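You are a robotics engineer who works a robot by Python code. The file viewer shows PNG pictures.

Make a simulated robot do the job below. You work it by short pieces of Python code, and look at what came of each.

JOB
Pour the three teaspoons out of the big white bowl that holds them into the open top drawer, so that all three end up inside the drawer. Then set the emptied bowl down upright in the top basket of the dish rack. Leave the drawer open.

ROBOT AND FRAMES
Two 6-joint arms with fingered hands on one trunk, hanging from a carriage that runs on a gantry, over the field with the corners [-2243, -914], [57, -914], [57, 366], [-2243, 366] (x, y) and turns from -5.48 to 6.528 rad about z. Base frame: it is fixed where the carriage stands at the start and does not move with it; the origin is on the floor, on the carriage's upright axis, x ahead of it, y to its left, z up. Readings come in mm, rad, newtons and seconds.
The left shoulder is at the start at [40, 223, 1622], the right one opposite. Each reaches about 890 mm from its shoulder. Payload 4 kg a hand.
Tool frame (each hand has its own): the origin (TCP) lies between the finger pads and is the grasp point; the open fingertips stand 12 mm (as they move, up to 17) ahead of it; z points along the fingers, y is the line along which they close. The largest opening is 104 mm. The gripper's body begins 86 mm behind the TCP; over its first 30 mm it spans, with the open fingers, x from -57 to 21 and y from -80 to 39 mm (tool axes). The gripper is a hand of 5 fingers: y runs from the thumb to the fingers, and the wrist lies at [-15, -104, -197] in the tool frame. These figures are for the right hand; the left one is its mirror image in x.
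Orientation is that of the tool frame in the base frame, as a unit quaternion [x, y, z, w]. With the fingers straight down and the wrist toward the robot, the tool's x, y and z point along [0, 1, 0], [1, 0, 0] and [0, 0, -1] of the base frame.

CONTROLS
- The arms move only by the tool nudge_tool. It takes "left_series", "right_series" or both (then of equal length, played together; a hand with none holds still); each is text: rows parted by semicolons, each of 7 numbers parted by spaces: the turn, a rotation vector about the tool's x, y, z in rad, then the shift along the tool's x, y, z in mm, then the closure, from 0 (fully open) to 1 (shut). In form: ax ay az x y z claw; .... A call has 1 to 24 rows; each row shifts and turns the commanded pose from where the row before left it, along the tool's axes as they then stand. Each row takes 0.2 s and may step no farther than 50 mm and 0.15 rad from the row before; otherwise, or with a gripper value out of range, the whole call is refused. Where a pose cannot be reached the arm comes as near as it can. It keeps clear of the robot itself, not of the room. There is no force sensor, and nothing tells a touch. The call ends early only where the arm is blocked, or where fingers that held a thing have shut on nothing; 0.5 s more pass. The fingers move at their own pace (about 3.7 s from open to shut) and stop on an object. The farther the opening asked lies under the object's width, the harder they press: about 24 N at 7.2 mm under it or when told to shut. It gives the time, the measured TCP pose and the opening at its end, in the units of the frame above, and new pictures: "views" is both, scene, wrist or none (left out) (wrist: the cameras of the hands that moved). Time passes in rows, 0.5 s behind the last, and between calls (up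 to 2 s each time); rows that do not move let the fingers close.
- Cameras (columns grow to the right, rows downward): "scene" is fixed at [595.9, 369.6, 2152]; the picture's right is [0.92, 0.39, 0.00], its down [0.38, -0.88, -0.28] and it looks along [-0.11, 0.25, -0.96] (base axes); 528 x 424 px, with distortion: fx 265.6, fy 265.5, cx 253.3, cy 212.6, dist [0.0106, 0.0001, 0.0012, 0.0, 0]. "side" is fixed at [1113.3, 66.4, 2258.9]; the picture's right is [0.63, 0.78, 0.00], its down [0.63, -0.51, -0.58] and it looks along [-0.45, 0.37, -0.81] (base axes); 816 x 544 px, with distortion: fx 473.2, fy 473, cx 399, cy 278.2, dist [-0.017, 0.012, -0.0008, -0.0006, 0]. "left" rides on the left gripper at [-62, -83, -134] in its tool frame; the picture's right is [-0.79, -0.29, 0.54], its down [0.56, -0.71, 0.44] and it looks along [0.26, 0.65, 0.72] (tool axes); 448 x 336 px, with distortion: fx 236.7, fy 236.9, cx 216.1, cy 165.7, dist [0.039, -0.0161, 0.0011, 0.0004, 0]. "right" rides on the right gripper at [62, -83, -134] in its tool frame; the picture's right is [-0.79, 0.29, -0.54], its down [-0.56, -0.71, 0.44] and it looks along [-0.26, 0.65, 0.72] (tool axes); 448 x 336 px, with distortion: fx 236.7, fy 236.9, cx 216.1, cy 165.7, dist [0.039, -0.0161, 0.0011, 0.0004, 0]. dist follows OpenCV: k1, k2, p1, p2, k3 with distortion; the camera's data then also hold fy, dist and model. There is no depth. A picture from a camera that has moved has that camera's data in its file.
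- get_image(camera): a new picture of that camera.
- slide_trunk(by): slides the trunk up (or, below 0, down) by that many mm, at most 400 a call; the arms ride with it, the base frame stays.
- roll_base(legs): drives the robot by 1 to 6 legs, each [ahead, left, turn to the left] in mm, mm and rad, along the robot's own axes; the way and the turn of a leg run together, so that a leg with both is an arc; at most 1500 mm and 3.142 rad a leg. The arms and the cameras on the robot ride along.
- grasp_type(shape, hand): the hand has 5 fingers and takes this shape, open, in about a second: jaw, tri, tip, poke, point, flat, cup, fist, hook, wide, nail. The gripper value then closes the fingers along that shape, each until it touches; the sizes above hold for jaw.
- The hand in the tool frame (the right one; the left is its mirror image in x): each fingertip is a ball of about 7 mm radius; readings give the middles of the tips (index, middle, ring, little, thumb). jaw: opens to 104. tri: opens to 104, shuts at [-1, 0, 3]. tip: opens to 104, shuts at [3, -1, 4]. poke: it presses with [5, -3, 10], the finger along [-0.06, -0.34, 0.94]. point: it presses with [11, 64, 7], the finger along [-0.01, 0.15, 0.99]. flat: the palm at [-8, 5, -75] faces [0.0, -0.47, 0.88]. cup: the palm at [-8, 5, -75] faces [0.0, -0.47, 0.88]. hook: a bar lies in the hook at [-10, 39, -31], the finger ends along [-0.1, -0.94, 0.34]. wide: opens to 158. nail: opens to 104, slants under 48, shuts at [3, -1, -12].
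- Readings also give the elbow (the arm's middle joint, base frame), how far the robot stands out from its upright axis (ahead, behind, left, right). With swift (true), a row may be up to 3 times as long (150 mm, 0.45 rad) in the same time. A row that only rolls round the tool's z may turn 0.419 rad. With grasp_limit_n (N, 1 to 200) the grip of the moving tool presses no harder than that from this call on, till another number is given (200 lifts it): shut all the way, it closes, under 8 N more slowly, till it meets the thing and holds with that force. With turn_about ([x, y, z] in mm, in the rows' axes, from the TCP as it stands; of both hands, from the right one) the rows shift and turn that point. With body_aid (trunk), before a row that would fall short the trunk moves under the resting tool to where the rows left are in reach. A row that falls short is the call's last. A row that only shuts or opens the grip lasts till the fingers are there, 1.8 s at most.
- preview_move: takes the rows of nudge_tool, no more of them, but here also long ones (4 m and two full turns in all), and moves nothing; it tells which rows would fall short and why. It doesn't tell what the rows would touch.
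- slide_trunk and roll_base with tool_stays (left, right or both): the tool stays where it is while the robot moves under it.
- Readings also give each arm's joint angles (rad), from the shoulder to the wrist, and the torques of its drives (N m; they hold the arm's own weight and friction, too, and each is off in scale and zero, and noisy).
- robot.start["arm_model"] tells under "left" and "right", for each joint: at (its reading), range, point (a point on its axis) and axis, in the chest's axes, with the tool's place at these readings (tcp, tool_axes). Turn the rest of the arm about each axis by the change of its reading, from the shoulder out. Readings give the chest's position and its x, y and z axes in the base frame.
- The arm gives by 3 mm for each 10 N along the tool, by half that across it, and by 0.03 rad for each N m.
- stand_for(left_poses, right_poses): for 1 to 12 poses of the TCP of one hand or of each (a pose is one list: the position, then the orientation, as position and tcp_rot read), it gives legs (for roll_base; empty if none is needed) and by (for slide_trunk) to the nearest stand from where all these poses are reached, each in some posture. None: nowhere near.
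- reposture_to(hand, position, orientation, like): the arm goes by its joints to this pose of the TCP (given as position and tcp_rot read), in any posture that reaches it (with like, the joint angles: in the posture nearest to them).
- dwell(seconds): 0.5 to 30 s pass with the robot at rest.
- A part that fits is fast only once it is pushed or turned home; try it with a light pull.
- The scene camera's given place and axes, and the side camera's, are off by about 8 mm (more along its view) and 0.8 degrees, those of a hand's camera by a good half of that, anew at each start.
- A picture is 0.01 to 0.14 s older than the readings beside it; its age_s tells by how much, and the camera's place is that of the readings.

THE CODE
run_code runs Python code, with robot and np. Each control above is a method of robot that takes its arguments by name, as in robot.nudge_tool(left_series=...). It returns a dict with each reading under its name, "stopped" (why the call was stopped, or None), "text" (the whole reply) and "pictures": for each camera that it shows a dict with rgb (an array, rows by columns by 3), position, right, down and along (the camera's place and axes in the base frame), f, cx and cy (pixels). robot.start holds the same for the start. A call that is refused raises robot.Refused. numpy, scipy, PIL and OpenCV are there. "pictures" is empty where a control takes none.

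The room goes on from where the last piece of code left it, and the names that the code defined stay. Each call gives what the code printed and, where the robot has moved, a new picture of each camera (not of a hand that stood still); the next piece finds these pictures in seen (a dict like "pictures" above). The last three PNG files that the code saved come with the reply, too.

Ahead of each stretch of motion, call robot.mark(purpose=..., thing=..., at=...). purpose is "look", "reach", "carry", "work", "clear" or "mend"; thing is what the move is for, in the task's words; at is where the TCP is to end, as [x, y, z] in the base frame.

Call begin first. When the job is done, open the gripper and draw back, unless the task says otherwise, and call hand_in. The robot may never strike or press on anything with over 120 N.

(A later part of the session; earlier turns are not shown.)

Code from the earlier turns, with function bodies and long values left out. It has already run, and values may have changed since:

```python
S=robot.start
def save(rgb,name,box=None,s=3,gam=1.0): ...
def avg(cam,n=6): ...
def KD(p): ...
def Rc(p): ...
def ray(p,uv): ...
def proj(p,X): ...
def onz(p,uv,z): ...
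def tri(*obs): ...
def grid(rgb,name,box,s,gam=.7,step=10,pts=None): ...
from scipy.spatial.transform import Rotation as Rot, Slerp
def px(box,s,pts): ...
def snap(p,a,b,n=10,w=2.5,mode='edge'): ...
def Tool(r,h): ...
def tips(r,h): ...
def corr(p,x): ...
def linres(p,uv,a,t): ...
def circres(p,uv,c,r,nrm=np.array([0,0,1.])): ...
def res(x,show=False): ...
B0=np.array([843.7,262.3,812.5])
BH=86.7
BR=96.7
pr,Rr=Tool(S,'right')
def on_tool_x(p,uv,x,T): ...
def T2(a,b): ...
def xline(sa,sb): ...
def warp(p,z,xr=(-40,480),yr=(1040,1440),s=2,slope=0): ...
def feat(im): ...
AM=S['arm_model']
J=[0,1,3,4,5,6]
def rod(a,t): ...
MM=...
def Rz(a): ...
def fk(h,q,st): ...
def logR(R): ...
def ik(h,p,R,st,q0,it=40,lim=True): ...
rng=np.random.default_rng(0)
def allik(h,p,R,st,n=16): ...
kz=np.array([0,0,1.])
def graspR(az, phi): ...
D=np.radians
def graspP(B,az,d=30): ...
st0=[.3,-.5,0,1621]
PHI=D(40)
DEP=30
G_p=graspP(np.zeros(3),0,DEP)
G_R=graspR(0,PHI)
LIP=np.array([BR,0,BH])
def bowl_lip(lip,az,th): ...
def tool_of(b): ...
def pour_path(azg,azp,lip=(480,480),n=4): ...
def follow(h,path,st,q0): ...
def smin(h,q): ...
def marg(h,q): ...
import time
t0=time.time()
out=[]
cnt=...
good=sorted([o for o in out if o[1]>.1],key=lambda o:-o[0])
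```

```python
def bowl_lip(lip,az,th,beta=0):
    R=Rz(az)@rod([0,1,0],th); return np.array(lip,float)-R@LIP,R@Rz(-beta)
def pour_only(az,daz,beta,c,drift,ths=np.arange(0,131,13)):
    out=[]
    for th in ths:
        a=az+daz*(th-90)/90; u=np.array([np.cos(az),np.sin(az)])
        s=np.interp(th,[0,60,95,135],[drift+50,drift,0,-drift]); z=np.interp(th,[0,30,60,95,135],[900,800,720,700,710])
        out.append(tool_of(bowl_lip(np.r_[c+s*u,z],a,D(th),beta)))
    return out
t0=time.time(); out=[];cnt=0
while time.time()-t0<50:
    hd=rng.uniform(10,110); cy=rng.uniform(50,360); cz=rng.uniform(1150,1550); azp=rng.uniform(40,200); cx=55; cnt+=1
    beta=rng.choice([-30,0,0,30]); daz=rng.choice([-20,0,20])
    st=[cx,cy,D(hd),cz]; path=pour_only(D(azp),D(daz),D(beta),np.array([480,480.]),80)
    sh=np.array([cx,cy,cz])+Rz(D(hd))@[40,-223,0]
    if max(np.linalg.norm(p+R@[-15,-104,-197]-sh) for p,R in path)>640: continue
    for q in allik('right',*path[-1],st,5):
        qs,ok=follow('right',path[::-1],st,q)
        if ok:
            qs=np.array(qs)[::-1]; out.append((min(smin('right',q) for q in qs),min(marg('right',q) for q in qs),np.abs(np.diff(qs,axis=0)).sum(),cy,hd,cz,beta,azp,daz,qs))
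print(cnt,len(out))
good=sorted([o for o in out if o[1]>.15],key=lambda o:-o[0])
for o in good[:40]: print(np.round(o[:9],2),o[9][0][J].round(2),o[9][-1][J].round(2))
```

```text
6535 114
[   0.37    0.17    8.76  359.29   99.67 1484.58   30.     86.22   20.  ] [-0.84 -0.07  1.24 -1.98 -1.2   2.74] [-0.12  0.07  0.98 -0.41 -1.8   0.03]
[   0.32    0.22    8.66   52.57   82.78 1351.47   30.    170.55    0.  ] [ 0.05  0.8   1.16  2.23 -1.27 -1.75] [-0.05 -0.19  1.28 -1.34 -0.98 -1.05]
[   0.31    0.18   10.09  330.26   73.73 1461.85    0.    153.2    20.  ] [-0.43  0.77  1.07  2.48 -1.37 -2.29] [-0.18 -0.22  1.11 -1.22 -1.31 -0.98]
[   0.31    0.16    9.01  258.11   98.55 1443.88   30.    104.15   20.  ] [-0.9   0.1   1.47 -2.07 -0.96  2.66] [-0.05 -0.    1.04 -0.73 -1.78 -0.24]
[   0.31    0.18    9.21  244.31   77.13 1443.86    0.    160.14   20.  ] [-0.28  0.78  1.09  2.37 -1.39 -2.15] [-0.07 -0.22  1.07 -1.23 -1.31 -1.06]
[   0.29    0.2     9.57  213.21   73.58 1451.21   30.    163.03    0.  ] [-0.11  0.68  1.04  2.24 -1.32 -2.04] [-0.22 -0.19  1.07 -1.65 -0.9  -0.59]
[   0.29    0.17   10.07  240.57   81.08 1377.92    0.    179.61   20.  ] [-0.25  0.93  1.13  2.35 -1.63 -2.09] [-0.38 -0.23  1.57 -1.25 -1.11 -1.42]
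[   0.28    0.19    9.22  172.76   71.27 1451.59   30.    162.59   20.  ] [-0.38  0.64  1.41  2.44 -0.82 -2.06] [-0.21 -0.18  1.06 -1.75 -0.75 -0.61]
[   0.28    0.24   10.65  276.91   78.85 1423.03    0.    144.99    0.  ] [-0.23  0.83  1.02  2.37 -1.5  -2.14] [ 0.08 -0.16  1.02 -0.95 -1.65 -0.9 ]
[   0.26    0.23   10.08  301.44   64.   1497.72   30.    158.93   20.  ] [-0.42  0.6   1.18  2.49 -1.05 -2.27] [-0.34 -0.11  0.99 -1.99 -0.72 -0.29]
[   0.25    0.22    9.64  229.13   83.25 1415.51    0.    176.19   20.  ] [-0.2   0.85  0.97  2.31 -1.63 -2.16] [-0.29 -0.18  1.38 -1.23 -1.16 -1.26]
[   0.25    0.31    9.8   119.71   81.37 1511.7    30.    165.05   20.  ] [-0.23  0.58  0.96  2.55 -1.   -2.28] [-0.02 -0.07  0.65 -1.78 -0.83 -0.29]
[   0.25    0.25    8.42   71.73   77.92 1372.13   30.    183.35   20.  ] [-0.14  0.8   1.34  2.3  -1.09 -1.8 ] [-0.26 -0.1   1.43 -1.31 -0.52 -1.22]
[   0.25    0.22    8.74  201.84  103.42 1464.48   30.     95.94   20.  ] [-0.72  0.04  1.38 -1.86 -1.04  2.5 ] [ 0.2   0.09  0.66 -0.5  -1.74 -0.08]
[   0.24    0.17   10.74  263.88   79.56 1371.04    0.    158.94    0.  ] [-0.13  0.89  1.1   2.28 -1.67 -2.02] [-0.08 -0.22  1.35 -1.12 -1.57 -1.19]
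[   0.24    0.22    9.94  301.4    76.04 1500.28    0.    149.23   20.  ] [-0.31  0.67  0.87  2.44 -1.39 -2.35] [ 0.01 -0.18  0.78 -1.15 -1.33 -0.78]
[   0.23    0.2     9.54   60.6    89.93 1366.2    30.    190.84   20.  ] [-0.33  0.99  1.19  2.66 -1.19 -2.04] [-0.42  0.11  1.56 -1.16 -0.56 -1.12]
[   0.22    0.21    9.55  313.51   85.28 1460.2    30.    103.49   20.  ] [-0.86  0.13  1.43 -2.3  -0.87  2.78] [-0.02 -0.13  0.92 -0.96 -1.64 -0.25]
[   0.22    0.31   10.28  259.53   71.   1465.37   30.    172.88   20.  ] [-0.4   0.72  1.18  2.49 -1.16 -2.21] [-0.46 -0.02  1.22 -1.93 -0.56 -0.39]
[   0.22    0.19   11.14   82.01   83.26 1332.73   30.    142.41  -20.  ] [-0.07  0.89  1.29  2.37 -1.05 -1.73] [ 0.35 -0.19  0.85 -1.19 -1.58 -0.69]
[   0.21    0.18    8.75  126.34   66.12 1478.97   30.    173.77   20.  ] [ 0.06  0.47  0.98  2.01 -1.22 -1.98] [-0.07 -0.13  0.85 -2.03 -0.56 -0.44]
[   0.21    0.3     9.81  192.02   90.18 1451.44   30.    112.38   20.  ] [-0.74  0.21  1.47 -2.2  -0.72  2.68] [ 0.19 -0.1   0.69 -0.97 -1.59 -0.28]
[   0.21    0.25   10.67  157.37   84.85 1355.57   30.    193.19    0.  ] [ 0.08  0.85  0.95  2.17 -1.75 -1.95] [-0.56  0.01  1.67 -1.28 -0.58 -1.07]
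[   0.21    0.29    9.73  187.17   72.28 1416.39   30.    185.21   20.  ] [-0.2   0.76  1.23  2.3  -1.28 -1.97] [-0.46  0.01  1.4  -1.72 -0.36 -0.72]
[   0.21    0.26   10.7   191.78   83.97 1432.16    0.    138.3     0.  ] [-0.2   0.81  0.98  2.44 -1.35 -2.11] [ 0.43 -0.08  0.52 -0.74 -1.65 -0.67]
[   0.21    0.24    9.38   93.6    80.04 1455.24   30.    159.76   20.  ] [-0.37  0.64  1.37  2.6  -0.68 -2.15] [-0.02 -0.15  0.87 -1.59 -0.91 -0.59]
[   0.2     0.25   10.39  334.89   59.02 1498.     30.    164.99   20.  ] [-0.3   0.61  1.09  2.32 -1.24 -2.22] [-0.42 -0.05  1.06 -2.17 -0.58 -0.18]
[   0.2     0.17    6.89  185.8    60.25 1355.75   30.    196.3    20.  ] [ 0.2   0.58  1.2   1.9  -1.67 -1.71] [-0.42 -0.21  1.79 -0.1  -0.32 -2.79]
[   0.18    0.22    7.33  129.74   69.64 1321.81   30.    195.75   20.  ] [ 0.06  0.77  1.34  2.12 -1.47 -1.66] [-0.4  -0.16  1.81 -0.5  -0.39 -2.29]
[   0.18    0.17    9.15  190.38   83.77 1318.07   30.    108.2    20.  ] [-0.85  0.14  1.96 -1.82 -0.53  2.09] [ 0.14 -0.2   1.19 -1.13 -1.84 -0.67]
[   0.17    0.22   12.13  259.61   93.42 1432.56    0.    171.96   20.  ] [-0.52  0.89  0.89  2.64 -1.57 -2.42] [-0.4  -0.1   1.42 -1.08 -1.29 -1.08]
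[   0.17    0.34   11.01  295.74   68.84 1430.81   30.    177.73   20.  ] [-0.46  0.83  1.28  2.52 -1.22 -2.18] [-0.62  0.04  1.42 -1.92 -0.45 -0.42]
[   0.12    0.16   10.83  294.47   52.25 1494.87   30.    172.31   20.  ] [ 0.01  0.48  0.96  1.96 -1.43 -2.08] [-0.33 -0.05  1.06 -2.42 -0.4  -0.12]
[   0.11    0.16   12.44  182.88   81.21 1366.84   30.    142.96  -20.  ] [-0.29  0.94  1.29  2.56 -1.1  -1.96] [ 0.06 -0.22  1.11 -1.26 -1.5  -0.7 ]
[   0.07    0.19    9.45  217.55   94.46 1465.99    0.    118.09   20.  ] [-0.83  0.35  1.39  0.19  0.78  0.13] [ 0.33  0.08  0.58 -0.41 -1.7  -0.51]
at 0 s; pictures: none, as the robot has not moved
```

```python
ZF=1152
def place_path(az,c=(215,1235)):
    c=np.array(c,float); out=[]
    for y in np.linspace(-300,0,7): out.append(tool_of((np.r_[c[0]-y*.2,c[1]+y,1255],Rz(az))))
    for z in np.linspace(1255,ZF,3)[1:]: out.append(tool_of((np.r_[c,z],Rz(az))))
    return out
for hd in [80,90,100,110]:
  for cz in [1450,1530,1615]:
    for az in [90,105,120]:
        st=[55,364,D(hd),cz]; path=place_path(D(az))
        for q in allik('right',*path[-1],st,10):
            qs,ok=follow('right',path[::-1],st,q)
            if ok and q[5]<0:
                qs=np.array(qs)[::-1]; print(hd,cz,az,round(min(smin('right',q) for q in qs),2),round(min(marg('right',q) for q in qs),2),qs[0][J].round(2),qs[6][J].round(2),qs[-1][J].round(2),fk('right',qs[-1],st)[3][4].round(2))
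```

```text
80 1450 105 0.32 0.1 [ 0.36 -0.21  2.41  0.3  -1.52 -0.3 ] [ 1.   -0.27  1.08  0.23 -0.8  -0.36] [ 0.89 -0.25  0.97  0.35 -0.6  -0.5 ] [ 0.88  0.12 -0.47]
80 1450 120 0.15 0.2 [ 0.38  0.25  2.31  0.85 -1.33 -0.16] [ 1.15 -0.11  0.86  0.75 -0.9  -0.73] [ 1.08 -0.09  0.69  0.94 -0.75 -0.99] [ 0.57  0.11 -0.82]
80 1530 105 0.19 0.13 [ 0.15 -0.18  2.35  0.37 -1.26 -0.4 ] [ 0.91 -0.26  1.01  0.31 -0.65 -0.46] [ 0.88 -0.22  0.78  0.56 -0.42 -0.72] [ 0.76  0.05 -0.65]
90 1450 120 0.15 0.08 [ 0.06  0.9   2.43  0.81 -0.79  0.29] [ 0.98  0.09  1.19  0.73 -0.99 -0.56] [ 0.87  0.09  1.09  0.86 -0.83 -0.75] [ 0.71  0.24 -0.66]
90 1530 90 0.14 0.01 [ 0.02 -0.39  2.46 -0.1  -1.12 -0.33] [ 0.74 -0.23  1.2  -0.33 -0.62  0.14] [ 0.67 -0.2   0.95 -0.52 -0.31  0.37] [0.93 0.08 0.35]
90 1530 105 0.28 0.05 [-0.03  0.2   2.46  0.33 -1.07 -0.02] [ 0.77 -0.07  1.27  0.29 -0.74 -0.32] [ 0.7  -0.06  1.09  0.44 -0.51 -0.48] [ 0.88  0.13 -0.45]
90 1530 120 0.21 0.16 [-0.08  0.73  2.35  0.79 -0.72  0.05] [ 0.88  0.09  1.12  0.82 -0.86 -0.69] [ 0.85  0.1   0.89  1.05 -0.71 -1.  ] [ 0.56  0.1  -0.82]
90 1615 105 0.15 0.2 [-0.18  0.16  2.31  0.37 -0.79 -0.17] [ 0.71 -0.06  1.13  0.4  -0.55 -0.44] [ 0.73 -0.03  0.82  0.81 -0.32 -0.86] [ 0.67  0.   -0.74]
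100 1615 90 0.04 0.16 [-0.33 -0.01  2.35 -0.26 -0.7   0.23] [ 0.55 -0.01  1.25 -0.39 -0.49  0.38] [ 0.53  0.08  0.81 -1.45 -0.11  1.55] [0.02 0.22 0.97]
100 1615 105 0.14 0.21 [-0.46  0.53  2.31 -0.09 -0.5   0.57] [ 0.55  0.15  1.35  0.35 -0.57 -0.21] [ 0.54  0.14  1.09  0.59 -0.32 -0.49] [ 0.88  0.13 -0.46]
110 1615 90 0.1 0.18 [-0.61  0.47  2.33 -0.74 -0.73  1.17] [ 0.39  0.22  1.44 -0.38 -0.58  0.58] [ 0.36  0.23  1.06 -0.97 -0.25  1.23] [0.34 0.21 0.92]
at 0 s; pictures: none, as the robot has not moved
```

```python
BOX={'counter1':([671,-900,0],[1270,1440,813]),'counter2':([-2000,826,0],[1270,1440,813]),
'dfloor':([280,272,640],[700,738,661]),'dsideA':([280,272,640],[700,290,730]),'dsideB':([280,720,640],[700,738,730]),'dfront':([225,245,620],[300,778,746]),
'cupb':([-2000,1110,1442],[1300,1440,2300]),'rackF':([0,1066,813],[440,1081,1229]),'rackR':([425,1070,813],[470,1400,1250]),'rackL':([-30,1070,813],[10,1400,1250]),'rackB':([0,1358,813],[440,1440,1260]),
'kettle':([850,540,813],[1090,750,1060]),'teapot':([1000,30,813],[1150,300,965]),'bowls':([-520,950,813],[-190,1350,900])}
def boxd(P,b):
    q=np.maximum(np.array(b[0])-P,P-np.array(b[1])); return np.linalg.norm(np.maximum(q,0),axis=1)+np.minimum(q.max(1),0)
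HS=np.array([[0,-20,3,8],[2,-28,-26,11],[3,-30,-55,14],[5,-27,-100,22],[-15,-65,-145,36],[-15,-104,-197,50],[62,-90,-141,20],[8,28,-80,15],[-45,22,-85,15],[-20,-10,-105,32],[8,22,3,8],[-28,22,0,8],[-50,22,-14,8]],float)
HSopen=np.r_[HS[2:9],[[0,-60,2,9],[11,62,3,12],[-31,62,0,12],[-55,58,-18,10]]]
def spheres(h,q,st,hs=HS):
    p,R,P,A=fk(h,q,st); H=hs[:,:3]*([1,1,1] if h=='right' else [-1,1,1]); out=[np.c_[p+H@R.T,hs[:,3]]]
    fe=P[3]+A[3]*((P[4]-P[3])@A[3])
    for f in np.linspace(0,1,5): out.append([np.r_[P[3]+(fe-P[3])*f,48]])
    out.append([np.r_[P[2],65]]); return np.concatenate(out)
PROF=np.array([[33,0],[36,10],[46,20],[55,30],[70,50],[85.5,70],[96.7,86.7]])
aa=np.linspace(0,2*np.pi,24,endpoint=False)
BP=np.array([[r*np.cos(a),r*np.sin(a),z] for r,z in PROF for a in aa])
def clear(Sp,skip=()):
    d={k:(boxd(Sp[:,:3],b)-Sp[:,3]).min() for k,b in BOX.items() if k not in skip}; k=min(d,key=d.get); return round(float(d[k]),1),k
def bowlS(b): return np.c_[b[0]+BP@b[1].T,np.zeros(len(BP))]
from scipy.interpolate import PchipInterpolator
def mkpath(x,n=3):
    cy,hd,cz,azg,beta=x[:5]; L0=B0+Rz(D(azg+beta))@LIP
    keys=[np.r_[L0,azg+beta,0],np.r_[L0+[-10,0,50],azg+beta,0],np.r_[x[5:7],x[17],x[7],15],np.r_[x[8:10],725,x[10],60],np.r_[x[11:13],700,x[13],95],np.r_[x[14:16],715,x[16],135]]
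    K=PchipInterpolator(np.arange(6),keys)(np.r_[0,np.linspace(1,5,4*n+1)])
    return [bowl_lip(k[:3],D(k[3]),D(k[4]),D(beta)) for k in K],K
def cost(x,show=False):
    st=[55,x[0],D(x[1]),x[2]]; bs,K=mkpath(x); q=np.array([0.2,.8,0,1.,2.2,-.8,-1.7]); c=0; qs=[]
    r=MM['right']['rng']
    for i,b in enumerate(bs):
        q,e=ik('right',*tool_of(b),st,q,it=12,lim=False); qs.append(q); c+=200*e
        m=np.minimum(q-r[:,0],r[:,1]-q)[J]; c+=30*(np.maximum(.25-m,0)).sum()+30*max(0,q[5]+.55)+30*max(0,.75-q[3])
        if i>1:
            cl=clear(spheres('right',q,st)); cb=clear(bowlS(b)); c+=.3*max(0,50-cl[0])+.3*max(0,35-cb[0])
            if show: print(K[i].round(0),q[J].round(2),round(e,4),cl,cb)
        elif show: print(K[i].round(0),q[J].round(2),round(e,4))
        if K[i][4]>55:
            l=K[i][:2]+30*np.array([np.cos(D(K[i][3])),np.sin(D(K[i][3]))]); c+=.1*np.maximum(np.abs(l-[490,505])-[55,65],0).sum()
    cl=clear(spheres('left',np.array(S['left_joint angles']),st,HSopen)); c+=.3*max(0,60-cl[0])
    if show: print('left',cl)
    dq=np.diff(qs,axis=0); c+=.3*np.abs(dq).sum()+1.0*(dq**2).sum()+.004*np.linalg.norm(np.diff([tool_of(b)[0] for b in bs],axis=0),axis=1).sum()+.02*np.abs(np.diff(K[:,3])).sum()
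    c+=max(0,60-x[3])+max(0,x[3]-90)+max(0,x[4]-20)+max(0,-x[4])+max(0,x[0]-360)
    return c
def cem(x,sig,T=50,pop=40):
    t0=time.time(); best=(cost(x),x); n=len(x); Cv=np.diag(sig**2.)
    while time.time()-t0<T:
        X=rng.multivariate_normal(x,Cv,pop); f=np.array([cost(v) for v in X]); o=np.argsort(f)[:10]
        if f[o[0]]<best[0]: best=(f[o[0]],X[o[0]])
        dv=X[o]-x; Cv=.8*Cv+.2*dv.T@dv/10; x=X[o].mean(0)
    return best,x,np.sqrt(np.diag(Cv))
x=np.array([200,58,1380,70,15, 560,450,115, 450,480,140, 500,470,155, 560,450,165,880.])
sig=np.array([30,4,25,5,4, 30,30,8, 25,25,8, 25,25,8, 25,25,8,15.])
best,x,sig=cem(x,sig); print(best[0],best[1].round(0)); cost(best[1],True)
```

```text
12.128405234697832 [-148.   76. 1254.   86.   19.  492.  414.  156.  467.  479.  156.  532.  455.  208.  573.  575.  212.  909.]
[818. 356. 899. 105.   0.] [ 0.27  1.03  0.75  2.42 -0.86 -1.62] 0.0
[808. 356. 949. 105.   0.] [ 0.05  1.18  1.02  2.6  -0.69 -1.53] 0.0
[727. 366. 944. 118.   2.] [ 0.17  1.13  1.03  2.39 -0.9  -1.47] 0.0 (90.0, 'counter1') (46.5, 'counter1')
[579. 389. 929. 142.   8.] [ 0.54  0.89  0.96  1.92 -1.35 -1.41] 0.0 (93.5, 'counter1') (41.4, 'counter1')
[492. 414. 909. 156.  15.] [ 0.73  0.69  0.95  1.59 -1.54 -1.41] 0.0 (99.1, 'counter1') (61.2, 'counter1')
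[479. 440. 855. 156.  27.] [ 0.74  0.57  1.06  1.28 -1.52 -1.35] 0.0 (89.8, 'counter1') (52.5, 'counter1')
[470. 467. 774. 156.  44.] [ 0.77  0.35  1.07  0.79 -1.5  -1.34] 0.0 (82.5, 'counter1') (56.7, 'counter1')
[467. 479. 725. 156.  60.] [ 0.81  0.15  1.01  0.35 -1.47 -1.35] 0.0 (104.3, 'counter1') (64.2, 'dfloor')
[481. 473. 712. 169.  72.] [ 0.89  0.06  0.86  0.14 -1.44 -1.58] 0.0 (112.0, 'counter1') (51.2, 'dfloor')
[508. 462. 703. 194.  83.] [ 0.86  0.04  0.91  0.08 -1.42 -2.03] 0.0 (109.6, 'counter1') (42.4, 'dfloor')
[532. 455. 700. 208.  95.] [ 0.68  0.02  1.17  0.01 -1.4  -2.29] 0.0 (118.5, 'counter1') (39.2, 'dfloor')
[548. 472. 701. 210. 108.] [ 0.55 -0.06  1.28 -0.21 -1.22 -2.33] 0.0 (134.9, 'counter1') (40.5, 'dfloor')
[562. 516. 706. 211. 121.] [ 0.5  -0.14  1.16 -0.49 -0.9  -2.25] 0.0 (146.5, 'dsideA') (45.1, 'dfloor')
[573. 575. 715. 212. 135.] [ 0.58 -0.16  0.75 -1.09 -0.55 -1.73] 0.0 (92.0, 'dfront') (54.2, 'dfloor')
left (422.3, 'counter2')
at 0 s; pictures: none, as the robot has not moved
```

```python
x=np.array([-120,74,1270,82,18, 490,420,150, 450,475,165, 505,475,182, 570,500,192,905.])
print(cost(x,True))
stA=np.array([55,x[0],D(x[1]),x[2]]); st0=np.array(st0,float)
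mid=np.r_[stA[:3],1621]
sts=[st0+(mid-st0)*f for f in np.linspace(0,1,11)]+[mid+(stA-mid)*f for f in np.linspace(0,1,8)[1:]]
q=np.array(S['right_joint angles'])
for s in sts:
    q,e=ik('right',pr,Rr,s,q,lim=False); print(s.round(2),q[J].round(2),round(e,4))
print()
mid=np.r_[st0[:3],stA[3]]
sts=[st0+(mid-st0)*f for f in np.linspace(0,1,8)]+[mid+(stA-mid)*f for f in np.linspace(0,1,11)[1:]]
q=np.array(S['right_joint angles'])
for s in sts:
    q,e=ik('right',pr,Rr,s,q,lim=False); print(s.round(2),q[J].round(2),round(e,4))
```

```text
[827. 358. 899. 100.   0.] [ 0.11  1.05  0.89  2.57 -0.72 -1.66] 0.0
[817. 358. 949. 100.   0.] [-0.08  1.22  1.11  2.79 -0.57 -1.64] 0.0001
[735. 369. 943. 111.   2.] [-0.06  1.21  1.2   2.64 -0.67 -1.56] 0.0 (89.4, 'counter1') (45.8, 'counter1')
[584. 395. 927. 134.   8.] [ 0.2   1.01  1.29  2.1  -1.01 -1.33] 0.0 (91.3, 'counter1') (39.2, 'counter1')
[490. 420. 905. 150.  15.] [ 0.5   0.75  1.21  1.68 -1.38 -1.3 ] 0.0001 (98.3, 'counter1') (63.1, 'counter1')
[469. 443. 851. 156.  27.] [ 0.67  0.56  1.12  1.29 -1.52 -1.36] 0.0 (90.4, 'counter1') (60.0, 'counter1')
[455. 465. 773. 160.  44.] [ 0.75  0.33  1.07  0.81 -1.55 -1.44] 0.0 (87.8, 'counter1') (68.7, 'counter1')
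[450. 475. 725. 165.  60.] [ 0.79  0.13  1.02  0.39 -1.52 -1.51] 0.0 (110.0, 'counter1') (64.1, 'dfloor')
[460. 475. 712. 171.  72.] [ 0.8   0.01  0.99  0.11 -1.49 -1.6 ] 0.0 (129.1, 'counter1') (51.1, 'dfloor')
[482. 475. 703. 177.  83.] [ 0.78 -0.07  0.97 -0.11 -1.43 -1.7 ] 0.0 (138.2, 'counter1') (42.4, 'dfloor')
[505. 475. 700. 182.  95.] [ 0.72 -0.15  1.   -0.35 -1.35 -1.77] 0.0 (150.9, 'counter1') (39.1, 'dfloor')
[525. 479. 701. 186. 108.] [ 0.63 -0.23  1.01 -0.63 -1.2  -1.78] 0.0 (157.4, 'dfront') (40.4, 'dfloor')
[547. 488. 706. 189. 121.] [ 0.55 -0.28  0.93 -0.96 -1.02 -1.67] 0.0 (131.6, 'dfront') (45.0, 'dfloor')
[570. 500. 715. 192. 135.] [ 0.51 -0.27  0.76 -1.37 -0.88 -1.37] 0.0 (87.2, 'dfront') (54.1, 'dfloor')
left (384.6, 'counter2')
28.114123230474206
[   0.3   -0.5    0.  1621. ] [ 0.65 -0.3   0.6   2.63  0.66 -2.73] 0.0
[   5.77  -12.45    0.13 1621.  ] [ 0.5  -0.23  0.88  2.7   0.78 -2.75] 0.0001
[  11.24  -24.4     0.26 1621.  ] [ 0.41 -0.14  1.06  2.75  0.87 -2.71] 0.0
[  16.71  -36.35    0.39 1621.  ] [ 0.33 -0.05  1.2   2.8   0.95 -2.63] 0.0
[  22.18  -48.3     0.52 1621.  ] [ 0.25  0.05  1.32  2.84  1.02 -2.54] 0.0
[  27.65  -60.25    0.65 1621.  ] [ 0.17  0.16  1.42  2.89  1.08 -2.42] 0.0
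[  33.12  -72.2     0.77 1621.  ] [ 0.08  0.28  1.51  2.94  1.14 -2.28] 0.0
[  38.59  -84.15    0.9  1621.  ] [-0.01  0.4   1.58  3.    1.19 -2.13] 0.0
[  44.06  -96.1     1.03 1621.  ] [-0.11  0.52  1.64  3.07  1.23 -1.95] 0.0
[  49.53 -108.05    1.16 1621.  ] [-0.23  0.65  1.68  3.14  1.26 -1.76] 0.0
[  55.   -120.      1.29 1621.  ] [-0.36  0.78  1.72  3.22  1.26 -1.55] 0.0
[  55.   -120.      1.29 1570.86] [-0.41  0.93  1.86  3.34  1.36 -1.47] 0.0
[  55.   -120.      1.29 1520.71] [-0.45  1.12  1.97  3.48  1.43 -1.35] 0.0
[  55.   -120.      1.29 1470.57] [-0.51  1.38  2.06  3.66  1.42 -1.17] 0.0
[  55.   -120.      1.29 1420.43] [-0.92  2.21  2.11  4.    1.   -0.5 ] 0.0501
[  55.   -120.      1.29 1370.29] [-0.8   2.23  2.18  4.18  1.01 -0.6 ] 0.2076
[  55.   -120.      1.29 1320.14] [-0.64  2.23  2.23  4.33  1.07 -0.72] 0.2917
[  55.   -120.      1.29 1270.  ] [-0.47  2.23  2.26  4.45  1.14 -0.83] 0.3111

[   0.3   -0.5    0.  1621. ] [ 0.65 -0.3   0.6   2.63  0.66 -2.73] 0.0
[   0.3    -0.5     0.   1570.86] [ 0.54 -0.33  0.93  2.7   0.86 -2.88] 0.0
[   0.3    -0.5     0.   1520.71] [ 0.5  -0.37  1.13  2.71  1.02 -2.96] 0.0
[   0.3    -0.5     0.   1470.57] [ 0.5  -0.4   1.27  2.71  1.16 -3.02] 0.0
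[   0.3    -0.5     0.   1420.43] [ 0.53 -0.43  1.38  2.7   1.28 -3.06] 0.0001
[   0.3    -0.5     0.   1370.29] [ 0.58 -0.45  1.46  2.68  1.41 -3.09] 0.0001
[   0.3    -0.5     0.   1320.14] [ 0.64 -0.47  1.52  2.67  1.52 -3.12] 0.0001
[   0.3   -0.5    0.  1270. ] [ 0.73 -0.49  1.54  2.66  1.63 -3.13] 0.0
[   5.77  -12.45    0.13 1270.  ] [ 0.7  -0.37  1.67  2.69  1.72 -3.09] 0.0
[  11.24  -24.4     0.26 1270.  ] [ 0.67 -0.24  1.79  2.73  1.82 -3.03] 0.0
[  16.71  -36.35    0.39 1270.  ] [ 0.64 -0.09  1.89  2.81  1.91 -2.94] 0.0
[  22.18  -48.3     0.52 1270.  ] [ 0.61  0.1   1.98  2.91  2.01 -2.82] 0.0
[  27.65  -60.25    0.65 1270.  ] [ 0.58  0.3   2.06  3.06  2.09 -2.65] 0.0
[  33.12  -72.2     0.77 1270.  ] [ 0.52  0.54  2.11  3.27  2.14 -2.43] 0.0
[  38.59  -84.15    0.9  1270.  ] [ 0.44  0.81  2.15  3.51  2.12 -2.15] 0.0
[  44.06  -96.1     1.03 1270.  ] [ 0.3   1.13  2.18  3.8   2.01 -1.82] 0.0
[  49.53 -108.05    1.16 1270.  ] [-0.04  1.71  2.19  4.19  1.59 -1.34] 0.1171
[  55.   -120.      1.29 1270.  ] [-0.16  1.71  2.28  4.25  1.63 -1.1 ] 0.3948
at 0 s; pictures: none, as the robot has not moved
```

```python
def ex(v):
    cy,hd,cz,azg,a1,a2,a3,ly,x1,y1,dy=v
    return np.array([cy,hd,cz,azg,18, x1,y1,a1, 460,ly,a2, 510,ly+dy*.45,a2+(a3-a2)*.55, 570,ly+dy,a3,905.])
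from scipy.optimize import minimize
r_=minimize(lambda v:cost(ex(v)),[-145,75,1255,84,152,168,205,470,490,415,40],method='Nelder-Mead',options=dict(maxfev=900,initial_simplex=np.array([-145,75,1255,84,152,168,205,470,490,415,40.])+np.r_[np.zeros((1,11)),np.diag([20,4,20,4,6,6,6,20,20,20,20])]))
print(r_.x.round(1)); x=ex(r_.x.round(0)); print(cost(x,True))
```

```text
[-150.8   76.  1238.1   88.   149.4  169.1  221.5  442.6  530.6  404.4   59.3]
[817. 355. 899. 106.   0.] [ 0.28  1.06  0.75  2.41 -0.9  -1.59] 0.0
[807. 355. 949. 106.   0.] [ 0.07  1.21  1.01  2.6  -0.73 -1.51] 0.0
[741. 365. 943. 115.   2.] [ 0.1   1.19  1.08  2.48 -0.83 -1.45] 0.0 (89.4, 'counter1') (45.8, 'counter1')
[618. 385. 927. 134.   8.] [ 0.35  1.03  1.12  2.07 -1.14 -1.33] 0.0 (91.3, 'counter1') (36.7, 'counter1')
[531. 404. 905. 149.  15.] [ 0.63  0.8   1.05  1.69 -1.45 -1.33] 0.0 (92.9, 'counter1') (39.4, 'counter1')
[496. 418. 851. 156.  27.] [ 0.75  0.63  1.03  1.33 -1.57 -1.38] 0.0 (80.3, 'counter1') (35.1, 'counter1')
[470. 431. 773. 162.  44.] [ 0.78  0.41  1.09  0.88 -1.61 -1.43] 0.0 (74.6, 'counter1') (52.7, 'counter1')
[460. 443. 725. 169.  60.] [ 0.82  0.2   1.05  0.46 -1.6  -1.55] 0.0 (97.7, 'counter1') (64.1, 'dfloor')
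[469. 452. 712. 178.  72.] [ 0.86  0.08  0.98  0.2  -1.56 -1.72] 0.0 (117.0, 'counter1') (51.1, 'dfloor')
[489. 461. 703. 188.  83.] [ 0.85  0.    0.97  0.01 -1.49 -1.9 ] 0.0001 (127.7, 'counter1') (42.4, 'dfloor')
[510. 470. 700. 198.  95.] [ 0.75 -0.06  1.09 -0.17 -1.41 -2.07] 0.0 (140.8, 'counter1') (39.1, 'dfloor')
[529. 480. 701. 206. 108.] [ 0.6  -0.13  1.24 -0.33 -1.25 -2.23] 0.0 (155.9, 'counter1') (40.4, 'dfloor')
[549. 491. 706. 214. 121.] [ 0.42 -0.15  1.36 -0.45 -1.01 -2.37] 0.0 (128.0, 'dsideA') (45.0, 'dfloor')
[570. 502. 715. 221. 135.] [ 0.26 -0.12  1.39 -0.52 -0.66 -2.42] 0.0 (91.9, 'dsideA') (54.1, 'dfloor')
left (427.6, 'counter2')
10.921950878114949
at 0 s; pictures: none, as the robot has not moved
```

```python
stA=np.array([55,-150,D(75),1245.]); AZG=D(86)
qS=np.array(S['right_joint angles'])
mid=np.r_[stA[:3],1621]
def arc(s0,s1,f):
    dh=s1[2]-s0[2]; d=s1[:2]-s0[:2]
    if abs(dh)<1e-6: return s0+(s1-s0)*f
    R2=lambda a: Rz(a)[:2,:2]; c=np.linalg.solve(np.eye(2)-R2(dh),d)
    return np.r_[s0[:2]+c-R2(dh*f)@c,s0[2]+dh*f,s0[3]]
for tcp,az,ph in [((620,150,1170),65,40),((650,120,1180),65,40),((680,100,1200),70,40),((670,100,1200),80,40),((700,80,1220),75,40),((700,100,1300),80,40),((740,110,1340),86,40)]:
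    p=np.array(tcp,float);R=graspR(D(az),D(ph))
    q,e=ik('right',p,R,st0,[.6,-.2,0,.7,1.7,-.8,-1.6]); print(tcp,az,q[J].round(2),round(e,4))
    if e>1e-3: continue
    sts=[st0+(mid-st0)*f for f in np.linspace(0,1,13)]+[mid+(stA-mid)*f for f in np.linspace(0,1,7)[1:]]
    for i,s in enumerate(sts):
        q,e=ik('right',p,R,s,q,lim=False)
        if i%3==0 and i: print('   ',s.round(2),q[J].round(2),round(e,4))
```

```text
(620, 150, 1170) 65 [ 0.63 -0.34  0.8   1.09 -0.89 -1.52] 0.0001
    [  13.98  -37.88    0.33 1621.  ] [ 0.35 -0.16  1.31  1.02 -0.83 -1.22] 0.0
    [  27.65  -75.25    0.65 1621.  ] [ 0.13  0.08  1.6   0.98 -0.61 -0.92] 0.0
    [  41.32 -112.62    0.98 1621.  ] [-0.14  0.32  1.76  0.66 -0.28 -0.35] 0.0
    [  55.   -150.      1.31 1621.  ] [-0.49  0.45  1.87  0.35 -0.09  0.12] 0.4264
    [  55.   -150.      1.31 1433.  ] [-0.78  1.34  2.12 -1.26 -0.59  2.61] 0.7052
    [  55.   -150.      1.31 1245.  ] [-2.49  0.53  3.24  0.12  0.09 -0.38] 1.7063
(650, 120, 1180) 65 [ 0.76 -0.27  0.64  1.2  -0.9  -1.59] 0.0
    [  13.98  -37.88    0.33 1621.  ] [ 0.41 -0.07  1.27  1.1  -0.85 -1.21] 0.0
    [  27.65  -75.25    0.65 1621.  ] [ 0.14  0.19  1.59  1.08 -0.61 -0.9 ] 0.0
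    [  41.32 -112.62    0.98 1621.  ] [-0.18  0.46  1.76  0.75 -0.23 -0.31] 0.0
    [  55.   -150.      1.31 1621.  ] [-0.61  0.58  1.81  0.18 -0.05  0.43] 0.562
    [  55.   -150.      1.31 1433.  ] [-2.39  1.33  2.5  -0.06  0.02  0.29] 2.9729
    [  55.   -150.      1.31 1245.  ] [ 0.44  1.59  3.17  2.88 -6.44 -0.63] 2.697
(680, 100, 1200) 70 [ 1.15 -0.18  0.03  1.49 -0.92 -1.92] 0.0633
(670, 100, 1200) 80 [ 0.81 -0.2   0.7   1.18 -1.17 -1.51] 0.1255
(700, 80, 1220) 75 [ 0.83 -0.17  0.74  1.17 -1.12 -1.44] 0.1184
(700, 100, 1300) 80 [ 1.05 -0.2   0.53  1.2  -1.2  -1.45] 0.1013
(740, 110, 1340) 86 [ 1.34 -0.18  0.1   1.3  -1.2  -1.6 ] 0.2278
at 0 s; pictures: none, as the robot has not moved
```

```python
for tcp,az,ph in [((590,130,1090),65,10),((600,120,1110),70,15),((590,140,1120),75,20),((610,120,1100),55,10)]:
    p=np.array(tcp,float);R=graspR(D(az),D(ph))
    q,e=ik('right',p,R,st0,[.6,-.2,0,.7,1.,-.8,-1.2]); print(tcp,az,ph,q[J].round(2),round(e,4))
    if e>1e-3: continue
    print('  joint path',[fk('right',qS+(q-qS)*f,st0)[0].round(0).tolist() for f in np.linspace(0,1,6)])
    sts=[arc(st0,mid,f) for f in np.linspace(0,1,13)]
    for i,s in enumerate(sts):
        q,e=ik('right',p,R,s,q,lim=False)
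        if i%3==0 and i: print('   ',s.round(2),q[J].round(2),round(e,4))
for hd in [50,60]:
    v0=np.array([50.,1280,75,152,180,215,500,520,450,40])
    f=lambda v:cost(ex(np.r_[v[0],hd,v[1:]]))
    r2=minimize(f,v0,method='Nelder-Mead',options=dict(maxfev=700,initial_simplex=v0+np.r_[np.zeros((1,10)),np.diag([40,30,6,8,8,8,30,20,20,30])]))
    print(hd,r2.x.round(0)); print(cost(ex(np.r_[r2.x[0],hd,r2.x[1:]]),True))
```

```text
(590, 130, 1090) 65 10 [ 0.73 -0.4   0.54  0.41 -0.82 -1.13] 0.1283
(600, 120, 1110) 70 15 [ 0.75 -0.39  0.58  0.59 -0.92 -1.28] 0.0
  joint path [[622.0, 34.0, 1046.0], [688.0, 36.0, 1089.0], [717.0, 73.0, 1136.0], [702.0, 121.0, 1156.0], [655.0, 145.0, 1141.0], [600.0, 120.0, 1110.0]]
    [  -5.65  -42.68    0.33 1621.  ] [ 0.51 -0.2   1.07  0.57 -1.   -1.02] 0.0
    [   2.28  -84.53    0.65 1621.  ] [ 0.28  0.05  1.41  0.6  -0.95 -0.73] 0.0
    [  23.23 -121.62    0.98 1621.  ] [-0.02  0.33  1.67  0.57 -0.76 -0.31] 0.0
    [  55.   -150.      1.31 1621.  ] [-0.45  0.63  1.79  0.16 -0.43  0.52] 0.0
(590, 140, 1120) 75 20 [ 0.77 -0.39  0.55  0.73 -0.96 -1.41] 0.0
  joint path [[622.0, 34.0, 1046.0], [689.0, 39.0, 1091.0], [717.0, 78.0, 1139.0], [700.0, 129.0, 1162.0], [651.0, 158.0, 1150.0], [590.0, 140.0, 1120.0]]
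    [  -5.65  -42.68    0.33 1621.  ] [ 0.51 -0.19  1.08  0.7  -1.03 -1.14] 0.0
    [   2.28  -84.53    0.65 1621.  ] [ 0.29  0.05  1.41  0.74 -0.94 -0.85] 0.0
    [  23.23 -121.62    0.98 1621.  ] [-0.01  0.33  1.67  0.71 -0.72 -0.46] 0.0
    [  55.   -150.      1.31 1621.  ] [-0.44  0.61  1.79  0.24 -0.34  0.38] 0.0
(610, 120, 1100) 55 10 [ 0.68 -0.4   0.63  0.27 -0.75 -0.91] 0.1748
50 [ 157. 1410.   60.  145.  184.  189.  442.  525.  443.   92.]
[863. 357. 899.  78.   0.] [ 0.18  0.74  0.72  2.53 -0.75 -1.98] 0.0
[853. 357. 949.  78.   0.] [-0.04  0.86  1.11  2.61 -0.53 -1.84] 0.0
[774. 379. 943.  92.   2.] [-0.04  0.87  1.15  2.44 -0.72 -1.75] 0.0 (89.4, 'counter1') (45.8, 'counter1')
[625. 420. 927. 121.   8.] [ 0.17  0.75  1.12  2.   -1.17 -1.65] 0.0 (91.3, 'counter1') (36.9, 'counter1')
[525. 443. 905. 145.  15.] [ 0.46  0.53  0.98  1.57 -1.57 -1.73] 0.0 (93.3, 'counter1') (43.2, 'counter1')
[492. 442. 851. 162.  27.] [ 0.67  0.35  0.78  1.15 -1.7  -1.96] 0.0 (79.2, 'counter1') (35.0, 'counter1')
[469. 442. 773. 177.  44.] [ 0.61  0.15  0.93  0.75 -1.67 -2.12] 0.0 (66.1, 'counter1') (49.1, 'counter1')
[460. 442. 725. 184.  60.] [ 0.41 -0.01  1.23  0.4  -1.61 -2.19] 0.0001 (89.6, 'counter1') (64.1, 'dfloor')
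[469. 449. 712. 185.  72.] [ 0.29 -0.15  1.4   0.12 -1.52 -2.24] 0.0 (114.2, 'counter1') (51.1, 'dfloor')
[489. 466. 703. 186.  83.] [ 0.21 -0.26  1.43 -0.13 -1.35 -2.3 ] 0.0 (128.3, 'counter1') (42.4, 'dfloor')
[510. 483. 700. 187.  95.] [ 0.14 -0.37  1.4  -0.39 -1.11 -2.3 ] 0.0 (144.5, 'counter1') (39.1, 'dfloor')
[529. 499. 701. 188. 108.] [ 0.05 -0.46  1.31 -0.71 -0.81 -2.19] 0.0 (160.9, 'dfront') (40.4, 'dfloor')
[549. 516. 706. 189. 121.] [ 0.   -0.45  1.11 -1.27 -0.54 -1.71] 0.0 (132.2, 'dfront') (45.0, 'dfloor')
[570. 534. 715. 189. 135.] [ 0.05 -0.36  0.83 -2.04 -0.56 -0.94] 0.0 (91.0, 'dfront') (54.1, 'dfloor')
left (60.0, 'counter2')
50.17882562781868
60 [  36. 1374.   70.  142.  181.  220.  441.  510.  507.   47.]
[846. 359. 899.  88.   0.] [ 0.19  0.81  0.75  2.5  -0.77 -1.88] 0.0
[836. 359. 949.  88.   0.] [-0.03  0.95  1.11  2.61 -0.56 -1.76] 0.0
[755. 397. 943.  99.   2.] [-0.03  0.91  1.25  2.37 -0.6  -1.59] 0.0 (89.4, 'counter1') (45.8, 'counter1')
[606. 468. 927. 121.   8.] [ 0.18  0.7   1.32  1.83 -0.94 -1.37] 0.0 (91.3, 'counter1') (38.2, 'counter1')
[510. 507. 905. 142.  15.] [ 0.51  0.47  1.09  1.48 -1.35 -1.47] 0.0 (97.9, 'counter1') (54.9, 'counter1')
[484. 490. 851. 156.  27.] [ 0.73  0.34  0.8   1.15 -1.53 -1.73] 0.0 (83.8, 'counter1') (45.7, 'counter1')
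[467. 458. 773. 170.  44.] [ 0.69  0.19  0.9   0.78 -1.55 -1.88] 0.0 (71.1, 'counter1') (52.7, 'counter1')
[460. 441. 725. 181.  60.] [ 0.56  0.04  1.11  0.43 -1.55 -2.  ] 0.0 (90.6, 'counter1') (64.1, 'dfloor')
[469. 445. 712. 189.  72.] [ 0.49 -0.08  1.22  0.17 -1.51 -2.13] 0.0 (113.3, 'counter1') (51.1, 'dfloor')
[489. 453. 703. 196.  83.] [ 0.41 -0.17  1.29 -0.03 -1.4  -2.28] 0.0 (125.9, 'counter1') (42.4, 'dfloor')
[510. 462. 700. 203.  95.] [ 0.3  -0.24  1.38 -0.19 -1.24 -2.42] 0.0 (139.4, 'counter1') (39.1, 'dfloor')
[529. 470. 701. 209. 108.] [ 0.15 -0.29  1.46 -0.31 -0.99 -2.57] 0.0 (152.7, 'dsideA') (40.4, 'dfloor')
[549. 479. 706. 215. 121.] [ 0.01 -0.29  1.47 -0.35 -0.66 -2.7 ] 0.0 (120.4, 'dsideA') (45.0, 'dfloor')
[570. 488. 715. 220. 135.] [-0.08 -0.23  1.38 -0.36 -0.25 -2.75] 0.0 (84.6, 'dsideA') (54.1, 'dfloor')
left (169.0, 'counter2')
34.783412583230195
at 0 s; pictures: none, as the robot has not moved
```

```python
out=[]
sts=[arc(st0,mid,f) for f in np.linspace(0,1,9)]
for i in range(2500):
    p=np.array([rng.uniform(600,760),rng.uniform(20,180),rng.uniform(1060,1320)]); az=rng.uniform(45,90); ph=rng.uniform(-10,40); R=graspR(D(az),D(ph))
    if np.linalg.norm(p+R@[-15,-104,-197]-[40,-223,1621])>665: continue
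    qs,ok=follow('right',[(p,R)]*9,sts,[.7,-.2,0,.7,.8,-.9,-1.3])
    if ok:
        qs=np.array(qs)
        if qs[:,5].max()<-.4 and qs[:,1].min()>-.35 and qs[:,3].min()>.52: out.append((np.hypot(p[0]-837,p[1]-160),*p,az,ph,qs))
out.sort(key=lambda o:o[0])
for o in out[:12]: print(np.round(o[:6]),o[6][0][J].round(2),o[6][-1][J].round(2))
print()
for p in [(838,160,944),(838,150,930),(800,150,950),(780,150,954),(838,160,1000)]:
  for ph in [40,30]:
    q,e=ik('right',np.array(p,float),graspR(AZG,D(ph)),stA,[.2,1.,0,.8,2.4,-.8,-1.6],lim=False); print(p,ph,q[J].round(2),round(e,4))
print(graspP(B0,AZG))
```

```text
[ 199.  672.   48. 1154.   47.   18.] [ 0.66 -0.34  0.85  0.43 -0.8  -0.9 ] [-0.76  0.96  1.77 -0.58 -0.56  1.83]
[ 235.  633.   42. 1097.   55.   11.] [ 0.69 -0.32  0.69  0.45 -0.85 -1.03] [-0.65  0.75  1.74 -0.24 -0.44  1.2 ]
[ 249.  624.   30. 1135.   64.    2.] [ 0.74 -0.35  0.77  0.3  -1.13 -1.  ] [-0.86  1.13  1.89 -0.03 -0.45  1.31]
[ 250.  625.   27. 1064.   49.    7.] [ 0.66 -0.33  0.63  0.34 -0.74 -0.91] [-0.59  0.63  1.7  -0.21 -0.53  1.13]

(838, 160, 944) 40 [-0.05  1.29  1.05  2.78 -0.69 -1.57] 0.0001
(838, 160, 944) 30 [-0.05  1.34  1.17  2.43 -0.62 -1.22] 0.0
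(838, 150, 930) 40 [-0.06  1.28  1.01  2.81 -0.72 -1.62] 0.0
(838, 150, 930) 30 [-0.07  1.33  1.14  2.49 -0.63 -1.29] 0.0
(800, 150, 950) 40 [-0.44  1.51  1.16  3.46 -0.64 -1.98] 0.0
(800, 150, 950) 30 [-0.6   1.7   1.18  3.54 -0.58 -1.89] 0.0001
(780, 150, 954) 40 [-0.63  1.63  1.19  3.86 -0.67 -2.24] 0.1004
(780, 150, 954) 30 [-0.76  1.81  1.18  4.02 -0.6  -2.26] 0.1314
(838, 160, 1000) 40 [-0.22  1.5   1.1   3.1  -0.66 -1.65] 0.0
(838, 160, 1000) 30 [-0.21  1.55  1.2   2.77 -0.58 -1.31] 0.0
[838.329 185.495 874.625]
at 0 s; pictures: none, as the robot has not moved
```

```python
for stG in [(55,60,48,1290),(55,100,48,1300),(55,60,55,1290),(55,100,52,1320),(55,130,45,1320)]:
  s=np.array([stG[0],stG[1],D(stG[2]),stG[3]]); mid=np.r_[s[:3],1621]
  for az in [68,76]:
    g=graspP(B0,D(az)); R=graspR(D(az),PHI)
    qs,ok=follow('right',[(g,R),(g-60*graspR(D(az),D(35))[:,2],R),(g+[0,0,60],R)],s,[.2,.8,0,1.,2.2,-.8,-1.6]); print(stG,az,ok,[q[J].round(2).tolist() for q in qs])
  for tcp,az,ph in [((660,100,1160),62,28),((690,90,1280),62,30)]:
    p=np.array(tcp,float);R=graspR(D(az),D(ph))
    sts=[arc(st0,mid,f) for f in np.linspace(0,1,7)]+[mid+(s-mid)*f for f in np.linspace(0,1,7)[1:]]
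    qs,ok=follow('right',[(p,R)]*len(sts),sts,[.7,-.2,0,.7,.8,-.9,-1.3]); print('     ',tcp,ok,len(qs),[q[J].round(2).tolist() for q in qs[::3]])
```

```text
(55, 60, 48, 1290) 68 True [[0.22, 0.73, 1.24, 1.91, -0.6, -1.27], [0.05, 0.92, 1.48, 1.99, -0.47, -1.12], [0.17, 0.82, 1.45, 1.76, -0.54, -0.98]]
(55, 60, 48, 1290) 76 True [[0.4, 0.73, 0.97, 2.0, -0.88, -1.47], [0.22, 0.89, 1.23, 2.11, -0.78, -1.33], [0.32, 0.82, 1.22, 1.94, -0.8, -1.24]]
      (660, 100, 1160) False 8 [[0.79, -0.3, 0.61, 0.9, -0.85, -1.36], [0.23, 0.11, 1.54, 0.9, -0.91, -0.87], [-0.47, 0.78, 1.88, 0.82, -0.19, -0.12]]
      (690, 90, 1280) False 6 [[0.8, -0.32, 0.95, 0.74, -1.06, -1.06], [0.34, 0.19, 1.73, 0.87, -1.08, -0.63]]
(55, 100, 48, 1300) 68 True [[0.16, 0.81, 1.19, 2.12, -0.63, -1.43], [-0.03, 1.02, 1.4, 2.33, -0.5, -1.39], [0.09, 0.93, 1.41, 2.05, -0.52, -1.18]]
(55, 100, 48, 1300) 76 True [[0.36, 0.79, 0.91, 2.12, -0.93, -1.57], [0.16, 0.96, 1.16, 2.28, -0.82, -1.46], [0.25, 0.89, 1.18, 2.12, -0.82, -1.36]]
      (660, 100, 1160) False 7 [[0.79, -0.3, 0.61, 0.9, -0.85, -1.36], [0.2, 0.16, 1.58, 0.94, -0.91, -0.86], [-0.61, 0.91, 1.86, 0.76, -0.02, 0.02]]
      (690, 90, 1280) False 6 [[0.8, -0.32, 0.95, 0.74, -1.06, -1.06], [0.3, 0.26, 1.77, 0.92, -1.07, -0.61]]
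(55, 60, 55, 1290) 68 False [[0.01, 0.95, 1.26, 2.37, -0.47, -1.5]]
(55, 60, 55, 1290) 76 True [[0.17, 0.91, 1.03, 2.32, -0.78, -1.57], [-0.05, 1.12, 1.22, 2.61, -0.67, -1.6], [0.07, 1.05, 1.25, 2.38, -0.65, -1.43]]
      (660, 100, 1160) False 6 [[0.79, -0.3, 0.61, 0.9, -0.85, -1.36], [0.18, 0.19, 1.6, 0.92, -0.86, -0.81]]
      (690, 90, 1280) False 6 [[0.8, -0.32, 0.95, 0.74, -1.06, -1.06], [0.27, 0.29, 1.79, 0.9, -1.02, -0.56]]
(55, 100, 52, 1320) 68 True [[0.08, 0.88, 1.11, 2.38, -0.62, -1.62], [-0.14, 1.1, 1.3, 2.71, -0.51, -1.7], [-0.03, 1.03, 1.34, 2.41, -0.48, -1.46]]
(55, 100, 52, 1320) 76 True [[0.29, 0.84, 0.83, 2.28, -0.93, -1.69], [0.05, 1.03, 1.09, 2.5, -0.81, -1.63], [0.14, 0.97, 1.12, 2.34, -0.78, -1.51]]
      (660, 100, 1160) False 6 [[0.79, -0.3, 0.61, 0.9, -0.85, -1.36], [0.16, 0.2, 1.61, 0.96, -0.88, -0.83]]
      (690, 90, 1280) False 6 [[0.8, -0.32, 0.95, 0.74, -1.06, -1.06], [0.26, 0.31, 1.8, 0.94, -1.03, -0.57]]
(55, 130, 45, 1320) 68 True [[0.24, 0.76, 1.06, 2.12, -0.74, -1.53], [0.05, 0.94, 1.31, 2.27, -0.62, -1.43], [0.15, 0.86, 1.31, 2.06, -0.63, -1.28]]
(55, 130, 45, 1320) 76 True [[0.49, 0.73, 0.69, 2.07, -1.06, -1.69], [0.26, 0.89, 1.04, 2.21, -0.94, -1.52], [0.33, 0.83, 1.06, 2.08, -0.92, -1.44]]
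      (660, 100, 1160) False 7 [[0.79, -0.3, 0.61, 0.9, -0.85, -1.36], [0.2, 0.17, 1.58, 0.97, -0.93, -0.89], [-0.61, 1.02, 1.88, 1.34, -0.01, -0.47]]
      (690, 90, 1280) False 6 [[0.8, -0.32, 0.95, 0.74, -1.06, -1.06], [0.3, 0.26, 1.77, 0.95, -1.08, -0.63]]
at 0 s; pictures: none, as the robot has not moved
```

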